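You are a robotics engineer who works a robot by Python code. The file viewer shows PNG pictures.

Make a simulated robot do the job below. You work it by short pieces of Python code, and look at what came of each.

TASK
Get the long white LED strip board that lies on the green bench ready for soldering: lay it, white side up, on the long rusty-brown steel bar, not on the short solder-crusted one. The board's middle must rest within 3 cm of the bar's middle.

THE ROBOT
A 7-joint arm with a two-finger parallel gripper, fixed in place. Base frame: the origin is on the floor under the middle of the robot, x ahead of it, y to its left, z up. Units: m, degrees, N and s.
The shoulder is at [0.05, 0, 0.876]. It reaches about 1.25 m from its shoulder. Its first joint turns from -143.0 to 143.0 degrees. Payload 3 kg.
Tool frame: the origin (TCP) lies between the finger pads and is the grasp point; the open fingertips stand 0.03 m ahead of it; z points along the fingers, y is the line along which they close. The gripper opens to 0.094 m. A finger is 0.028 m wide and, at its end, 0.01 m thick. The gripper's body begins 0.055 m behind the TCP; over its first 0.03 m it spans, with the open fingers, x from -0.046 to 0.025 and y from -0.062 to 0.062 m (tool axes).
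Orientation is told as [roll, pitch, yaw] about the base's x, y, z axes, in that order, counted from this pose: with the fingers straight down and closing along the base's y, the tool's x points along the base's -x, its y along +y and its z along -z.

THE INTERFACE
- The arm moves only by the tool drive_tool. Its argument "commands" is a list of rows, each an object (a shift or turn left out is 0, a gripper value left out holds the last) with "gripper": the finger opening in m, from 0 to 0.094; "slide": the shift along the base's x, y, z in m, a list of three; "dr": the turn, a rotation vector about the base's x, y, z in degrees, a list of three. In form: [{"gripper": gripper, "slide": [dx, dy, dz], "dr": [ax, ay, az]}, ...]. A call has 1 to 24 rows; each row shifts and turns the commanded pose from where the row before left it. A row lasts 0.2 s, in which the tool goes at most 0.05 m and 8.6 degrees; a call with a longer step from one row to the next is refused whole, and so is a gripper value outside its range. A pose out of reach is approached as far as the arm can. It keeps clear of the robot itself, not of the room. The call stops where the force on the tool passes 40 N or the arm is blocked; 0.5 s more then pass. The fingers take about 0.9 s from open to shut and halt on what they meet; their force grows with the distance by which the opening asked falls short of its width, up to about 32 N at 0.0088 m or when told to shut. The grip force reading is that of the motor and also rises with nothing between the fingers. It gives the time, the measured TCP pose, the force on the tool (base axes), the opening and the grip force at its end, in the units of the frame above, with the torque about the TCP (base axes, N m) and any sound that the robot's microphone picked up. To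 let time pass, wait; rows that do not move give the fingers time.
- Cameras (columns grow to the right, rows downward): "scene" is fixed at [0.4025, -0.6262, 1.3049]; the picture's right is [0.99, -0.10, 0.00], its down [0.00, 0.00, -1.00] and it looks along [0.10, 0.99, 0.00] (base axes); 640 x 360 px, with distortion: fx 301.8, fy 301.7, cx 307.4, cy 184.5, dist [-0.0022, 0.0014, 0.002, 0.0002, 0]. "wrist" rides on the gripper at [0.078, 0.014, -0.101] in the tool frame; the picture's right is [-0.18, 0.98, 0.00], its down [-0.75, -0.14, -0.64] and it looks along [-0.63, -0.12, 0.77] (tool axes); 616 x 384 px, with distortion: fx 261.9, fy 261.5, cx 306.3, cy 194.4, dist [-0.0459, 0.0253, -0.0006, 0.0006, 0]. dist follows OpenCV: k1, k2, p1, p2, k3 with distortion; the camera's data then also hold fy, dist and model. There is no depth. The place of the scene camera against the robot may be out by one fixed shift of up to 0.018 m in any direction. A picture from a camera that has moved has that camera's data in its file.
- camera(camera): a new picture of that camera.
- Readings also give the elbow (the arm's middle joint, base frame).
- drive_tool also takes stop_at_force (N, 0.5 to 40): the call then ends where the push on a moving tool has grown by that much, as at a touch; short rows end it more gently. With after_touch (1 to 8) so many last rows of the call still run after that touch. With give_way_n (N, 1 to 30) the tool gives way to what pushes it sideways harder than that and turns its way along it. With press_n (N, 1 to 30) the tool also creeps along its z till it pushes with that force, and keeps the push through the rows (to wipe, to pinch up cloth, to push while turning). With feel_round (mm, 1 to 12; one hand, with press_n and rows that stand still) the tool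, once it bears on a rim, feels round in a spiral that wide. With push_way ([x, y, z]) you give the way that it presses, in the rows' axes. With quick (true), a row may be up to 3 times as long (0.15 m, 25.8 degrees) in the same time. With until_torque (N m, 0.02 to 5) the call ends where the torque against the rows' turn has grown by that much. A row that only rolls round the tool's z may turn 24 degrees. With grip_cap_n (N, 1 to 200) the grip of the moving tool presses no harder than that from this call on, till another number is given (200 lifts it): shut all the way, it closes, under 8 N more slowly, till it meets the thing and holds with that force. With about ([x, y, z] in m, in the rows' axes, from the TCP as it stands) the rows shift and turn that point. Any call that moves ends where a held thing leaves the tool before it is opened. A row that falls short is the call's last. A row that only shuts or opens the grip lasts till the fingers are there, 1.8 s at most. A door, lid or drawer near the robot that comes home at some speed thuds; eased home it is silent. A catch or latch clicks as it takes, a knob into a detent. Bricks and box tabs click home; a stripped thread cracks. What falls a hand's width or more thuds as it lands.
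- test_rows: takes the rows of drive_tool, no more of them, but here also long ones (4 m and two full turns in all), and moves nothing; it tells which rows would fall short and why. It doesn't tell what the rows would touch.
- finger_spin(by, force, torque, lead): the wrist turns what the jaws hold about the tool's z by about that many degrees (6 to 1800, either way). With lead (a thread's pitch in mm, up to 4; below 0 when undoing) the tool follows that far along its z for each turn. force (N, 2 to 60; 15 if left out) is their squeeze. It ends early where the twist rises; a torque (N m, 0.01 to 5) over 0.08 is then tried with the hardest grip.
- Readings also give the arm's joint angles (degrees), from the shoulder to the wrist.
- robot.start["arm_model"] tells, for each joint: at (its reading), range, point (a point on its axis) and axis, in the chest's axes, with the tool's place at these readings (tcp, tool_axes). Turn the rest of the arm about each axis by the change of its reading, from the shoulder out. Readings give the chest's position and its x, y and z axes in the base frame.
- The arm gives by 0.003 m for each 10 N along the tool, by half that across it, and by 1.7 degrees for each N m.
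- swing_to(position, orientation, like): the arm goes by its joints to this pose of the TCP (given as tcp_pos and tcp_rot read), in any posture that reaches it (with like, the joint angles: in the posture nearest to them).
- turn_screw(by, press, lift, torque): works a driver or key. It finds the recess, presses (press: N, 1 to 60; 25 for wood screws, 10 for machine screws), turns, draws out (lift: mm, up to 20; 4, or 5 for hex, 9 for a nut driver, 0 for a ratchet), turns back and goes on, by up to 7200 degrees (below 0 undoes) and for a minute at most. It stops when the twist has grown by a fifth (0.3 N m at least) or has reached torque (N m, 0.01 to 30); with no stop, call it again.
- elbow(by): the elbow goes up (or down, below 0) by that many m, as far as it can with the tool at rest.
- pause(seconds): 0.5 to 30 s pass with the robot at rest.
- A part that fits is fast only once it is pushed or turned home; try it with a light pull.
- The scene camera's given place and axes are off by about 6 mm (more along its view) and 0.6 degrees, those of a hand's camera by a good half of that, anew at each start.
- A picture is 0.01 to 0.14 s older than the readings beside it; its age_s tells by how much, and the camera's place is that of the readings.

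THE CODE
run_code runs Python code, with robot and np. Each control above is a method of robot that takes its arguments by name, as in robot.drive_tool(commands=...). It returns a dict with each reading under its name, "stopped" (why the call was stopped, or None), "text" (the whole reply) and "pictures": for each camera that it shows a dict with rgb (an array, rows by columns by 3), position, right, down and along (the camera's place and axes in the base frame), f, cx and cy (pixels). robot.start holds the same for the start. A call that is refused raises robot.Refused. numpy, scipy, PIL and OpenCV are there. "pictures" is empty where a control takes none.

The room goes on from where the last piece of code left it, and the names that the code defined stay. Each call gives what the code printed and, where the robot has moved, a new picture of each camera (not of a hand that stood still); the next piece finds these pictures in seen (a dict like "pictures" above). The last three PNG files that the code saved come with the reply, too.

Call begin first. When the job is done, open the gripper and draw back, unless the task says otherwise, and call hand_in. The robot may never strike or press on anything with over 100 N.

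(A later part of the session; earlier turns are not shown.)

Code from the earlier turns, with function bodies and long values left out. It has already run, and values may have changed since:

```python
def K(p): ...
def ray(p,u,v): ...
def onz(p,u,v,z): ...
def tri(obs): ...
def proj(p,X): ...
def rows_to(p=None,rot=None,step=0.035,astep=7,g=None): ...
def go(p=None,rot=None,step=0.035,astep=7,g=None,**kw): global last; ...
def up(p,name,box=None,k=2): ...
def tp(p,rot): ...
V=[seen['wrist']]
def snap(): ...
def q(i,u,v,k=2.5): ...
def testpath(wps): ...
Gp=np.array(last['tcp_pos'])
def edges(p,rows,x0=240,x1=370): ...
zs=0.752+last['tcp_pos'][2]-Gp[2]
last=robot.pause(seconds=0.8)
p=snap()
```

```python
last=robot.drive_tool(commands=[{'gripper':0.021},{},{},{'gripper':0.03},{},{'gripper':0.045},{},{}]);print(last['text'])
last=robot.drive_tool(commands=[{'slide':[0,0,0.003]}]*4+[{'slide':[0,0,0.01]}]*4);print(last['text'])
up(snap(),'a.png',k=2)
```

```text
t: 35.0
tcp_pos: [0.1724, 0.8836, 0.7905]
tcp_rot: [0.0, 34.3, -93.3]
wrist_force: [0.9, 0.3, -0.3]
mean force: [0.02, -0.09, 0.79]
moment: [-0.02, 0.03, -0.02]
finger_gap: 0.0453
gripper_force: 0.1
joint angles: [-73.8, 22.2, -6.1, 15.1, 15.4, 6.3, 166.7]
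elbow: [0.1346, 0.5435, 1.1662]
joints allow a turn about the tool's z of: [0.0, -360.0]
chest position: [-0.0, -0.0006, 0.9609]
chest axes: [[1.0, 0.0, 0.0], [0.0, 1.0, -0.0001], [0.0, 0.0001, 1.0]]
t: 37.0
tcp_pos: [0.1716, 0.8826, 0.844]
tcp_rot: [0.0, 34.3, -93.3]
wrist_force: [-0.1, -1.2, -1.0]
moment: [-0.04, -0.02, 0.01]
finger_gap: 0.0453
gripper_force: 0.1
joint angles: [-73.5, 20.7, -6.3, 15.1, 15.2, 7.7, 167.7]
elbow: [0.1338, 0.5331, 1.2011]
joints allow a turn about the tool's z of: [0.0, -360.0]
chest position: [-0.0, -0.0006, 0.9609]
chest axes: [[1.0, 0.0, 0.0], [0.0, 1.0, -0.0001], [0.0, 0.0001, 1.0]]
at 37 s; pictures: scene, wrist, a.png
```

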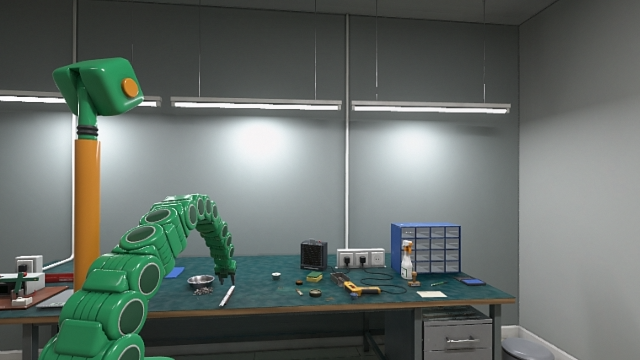

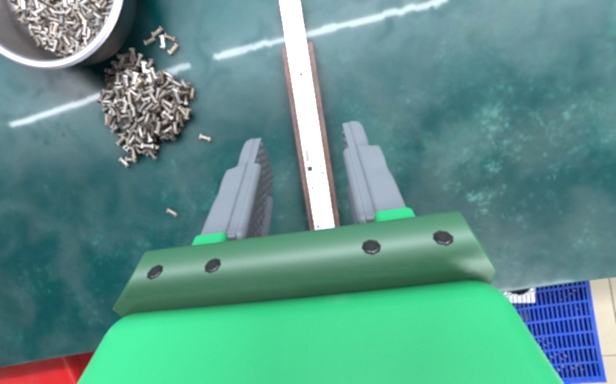

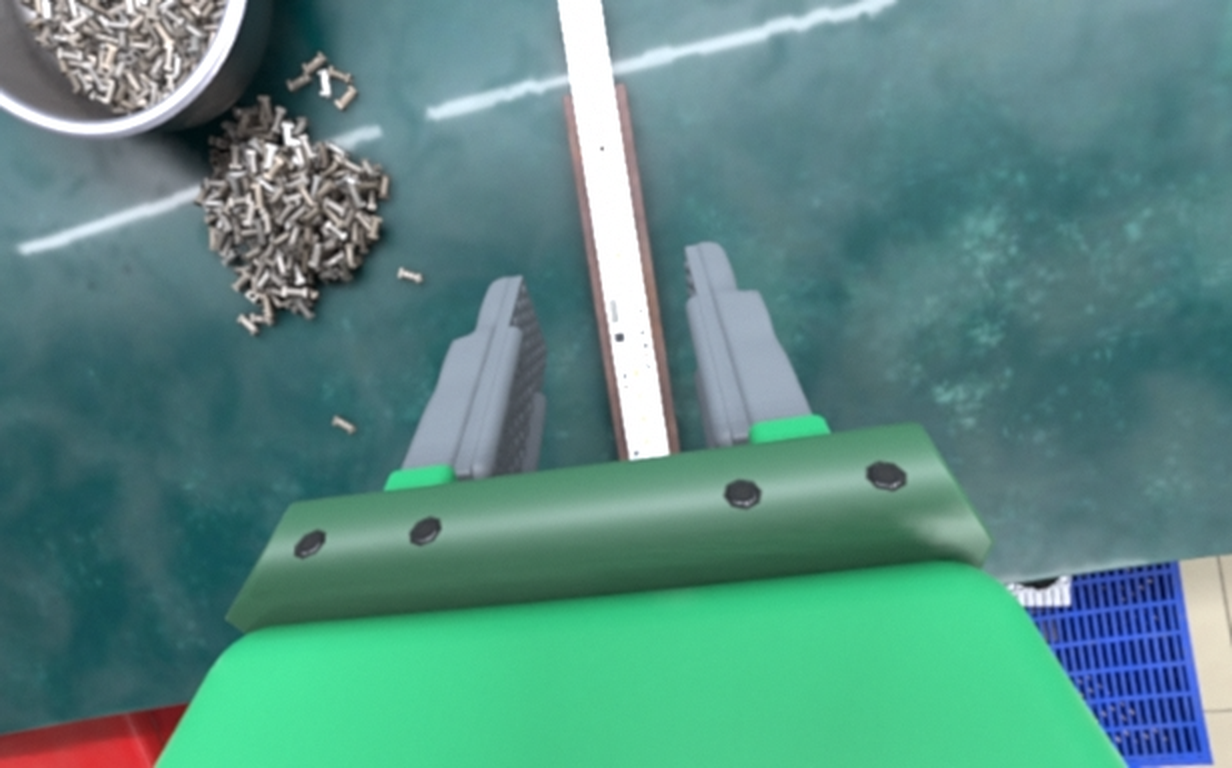

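```python
if testpath([([0.19,0.84,0.99],[0,32,-90])]):
    go([0.19,0.84,0.99],[0,32,-90],step=0.02,g=0.094)
    last=robot.pause(seconds=2)
    up(snap(),'a.png',box=(220,0,400,240),k=5)
    up(robot.camera(camera='scene')['pictures']['scene'],'b.png',box=(170,255,340,320),k=8)
```

```text
every row is in reach
t: 39.0
tcp_pos: [0.1917, 0.838, 0.9888]
tcp_rot: [0.3, 31.8, -89.9]
wrist_force: [0.1, 0.0, -0.5]
moment: [0.0, -0.03, -0.02]
finger_gap: 0.0937
gripper_force: 0.0
joint angles: [-72.4, 16.0, -4.9, 15.7, 17.5, 12.6, 160.7]
elbow: [0.1401, 0.4744, 1.3161]
joints allow a turn about the tool's z of: [10.0, -280.0]
chest position: [-0.0, -0.0006, 0.9609]
chest axes: [[1.0, 0.0, 0.0], [0.0, 1.0, -0.0001], [0.0, 0.0001, 1.0]]
at 41 s; pictures: scene, wrist, a.png, b.png
```

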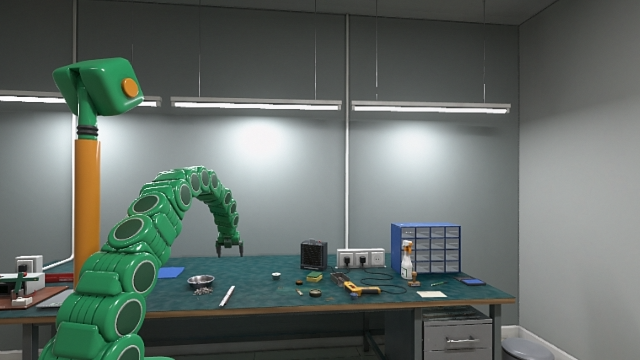

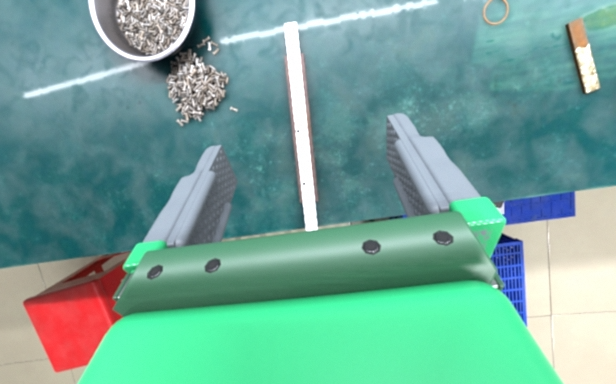

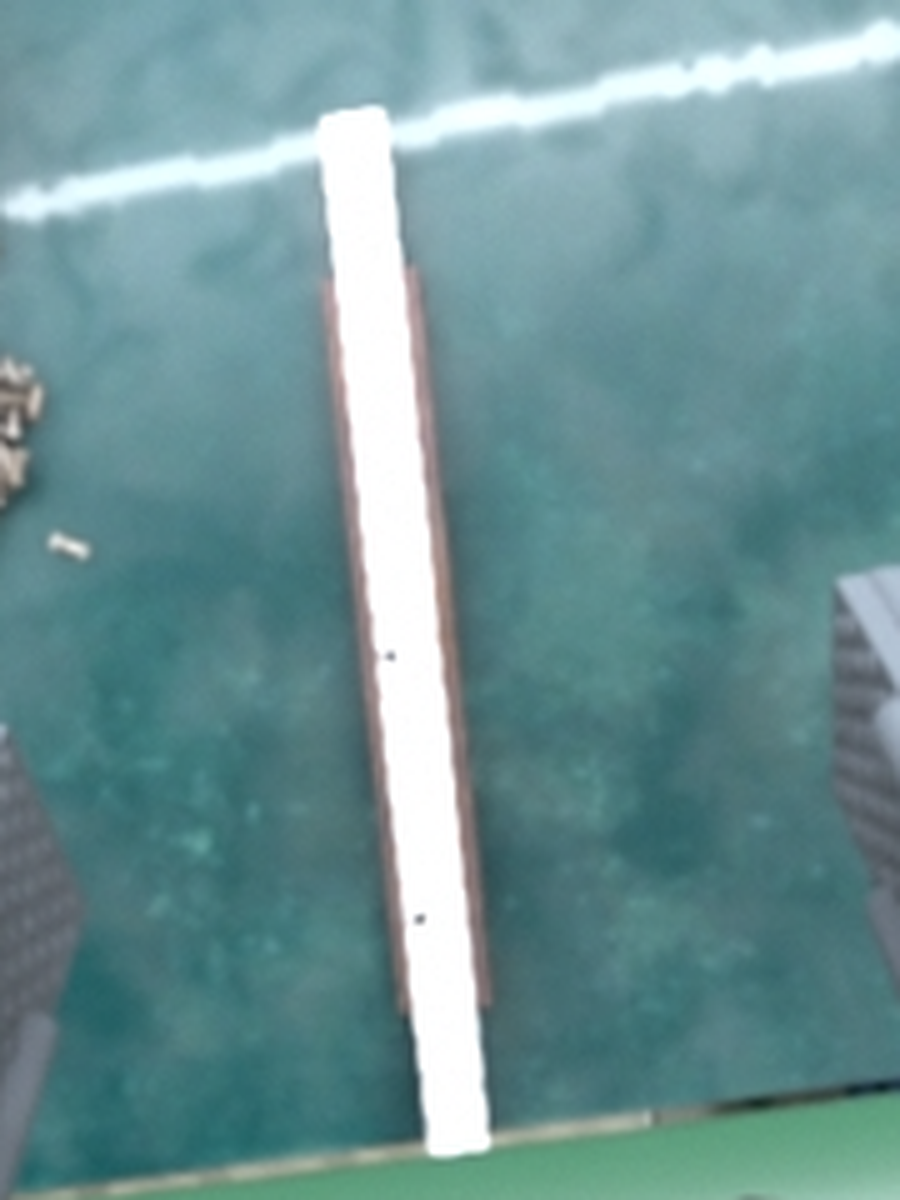

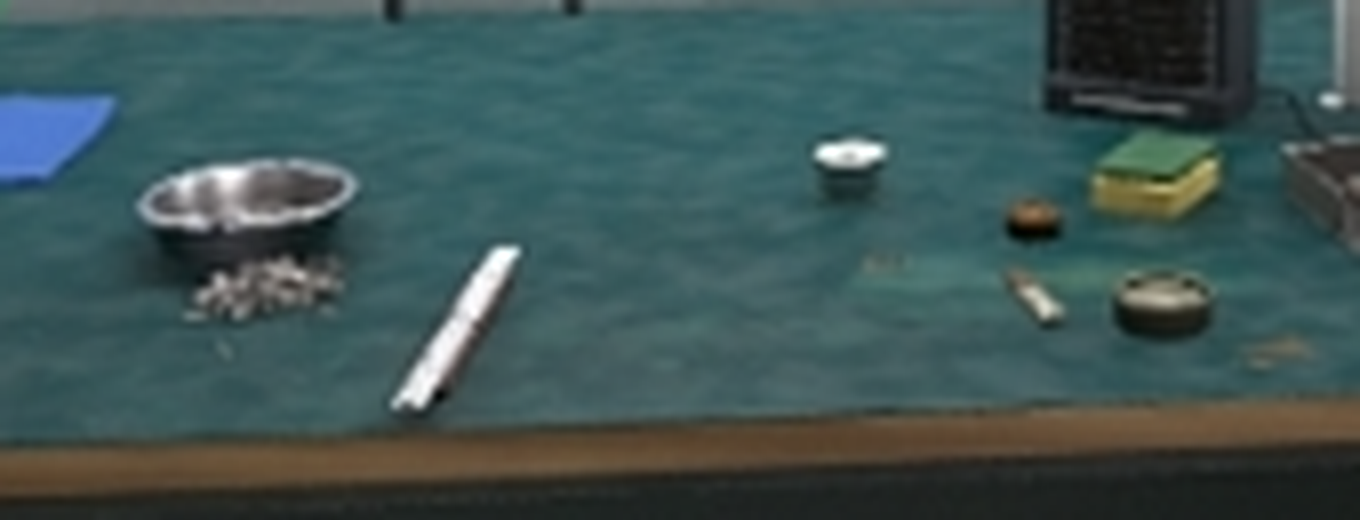

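```python
p=V[-1]
def c(u,v,z): return onz(p,220+(u+.5)/5-.5,(v+.5)/5-.5,z)
bf,bn=c(370,273,0.756),c(446,1008,0.756);lf,ln=c(353,110,0.758),c(459,1154,0.758)
print('bar',bf,bn,(bf+bn)/2,np.linalg.norm(bf-bn));print('strip',lf,ln,(lf+ln)/2,np.linalg.norm(lf-ln))
print('offset',((lf+ln)/2-(bf+bn)/2)[:2])
print('band',onz(p,496,10,0.755))
```

```text
bar [0.17908464 0.98911307 0.756     ] [0.16834096 0.79332641 0.756     ] [0.1737128  0.89121974 0.756     ] 0.196081214447138
strip [0.18139688 1.02855517 0.758     ] [0.16565224 0.75166645 0.758     ] [0.17352456 0.89011081 0.758     ] 0.27733599801844905
offset [-0.00018824 -0.00110893]
band [0.42973256 0.99295062 0.755     ]
at 41 s; pictures: none, as the robot has not moved
```

Request:
hand_in()

```text
Handed in.
```

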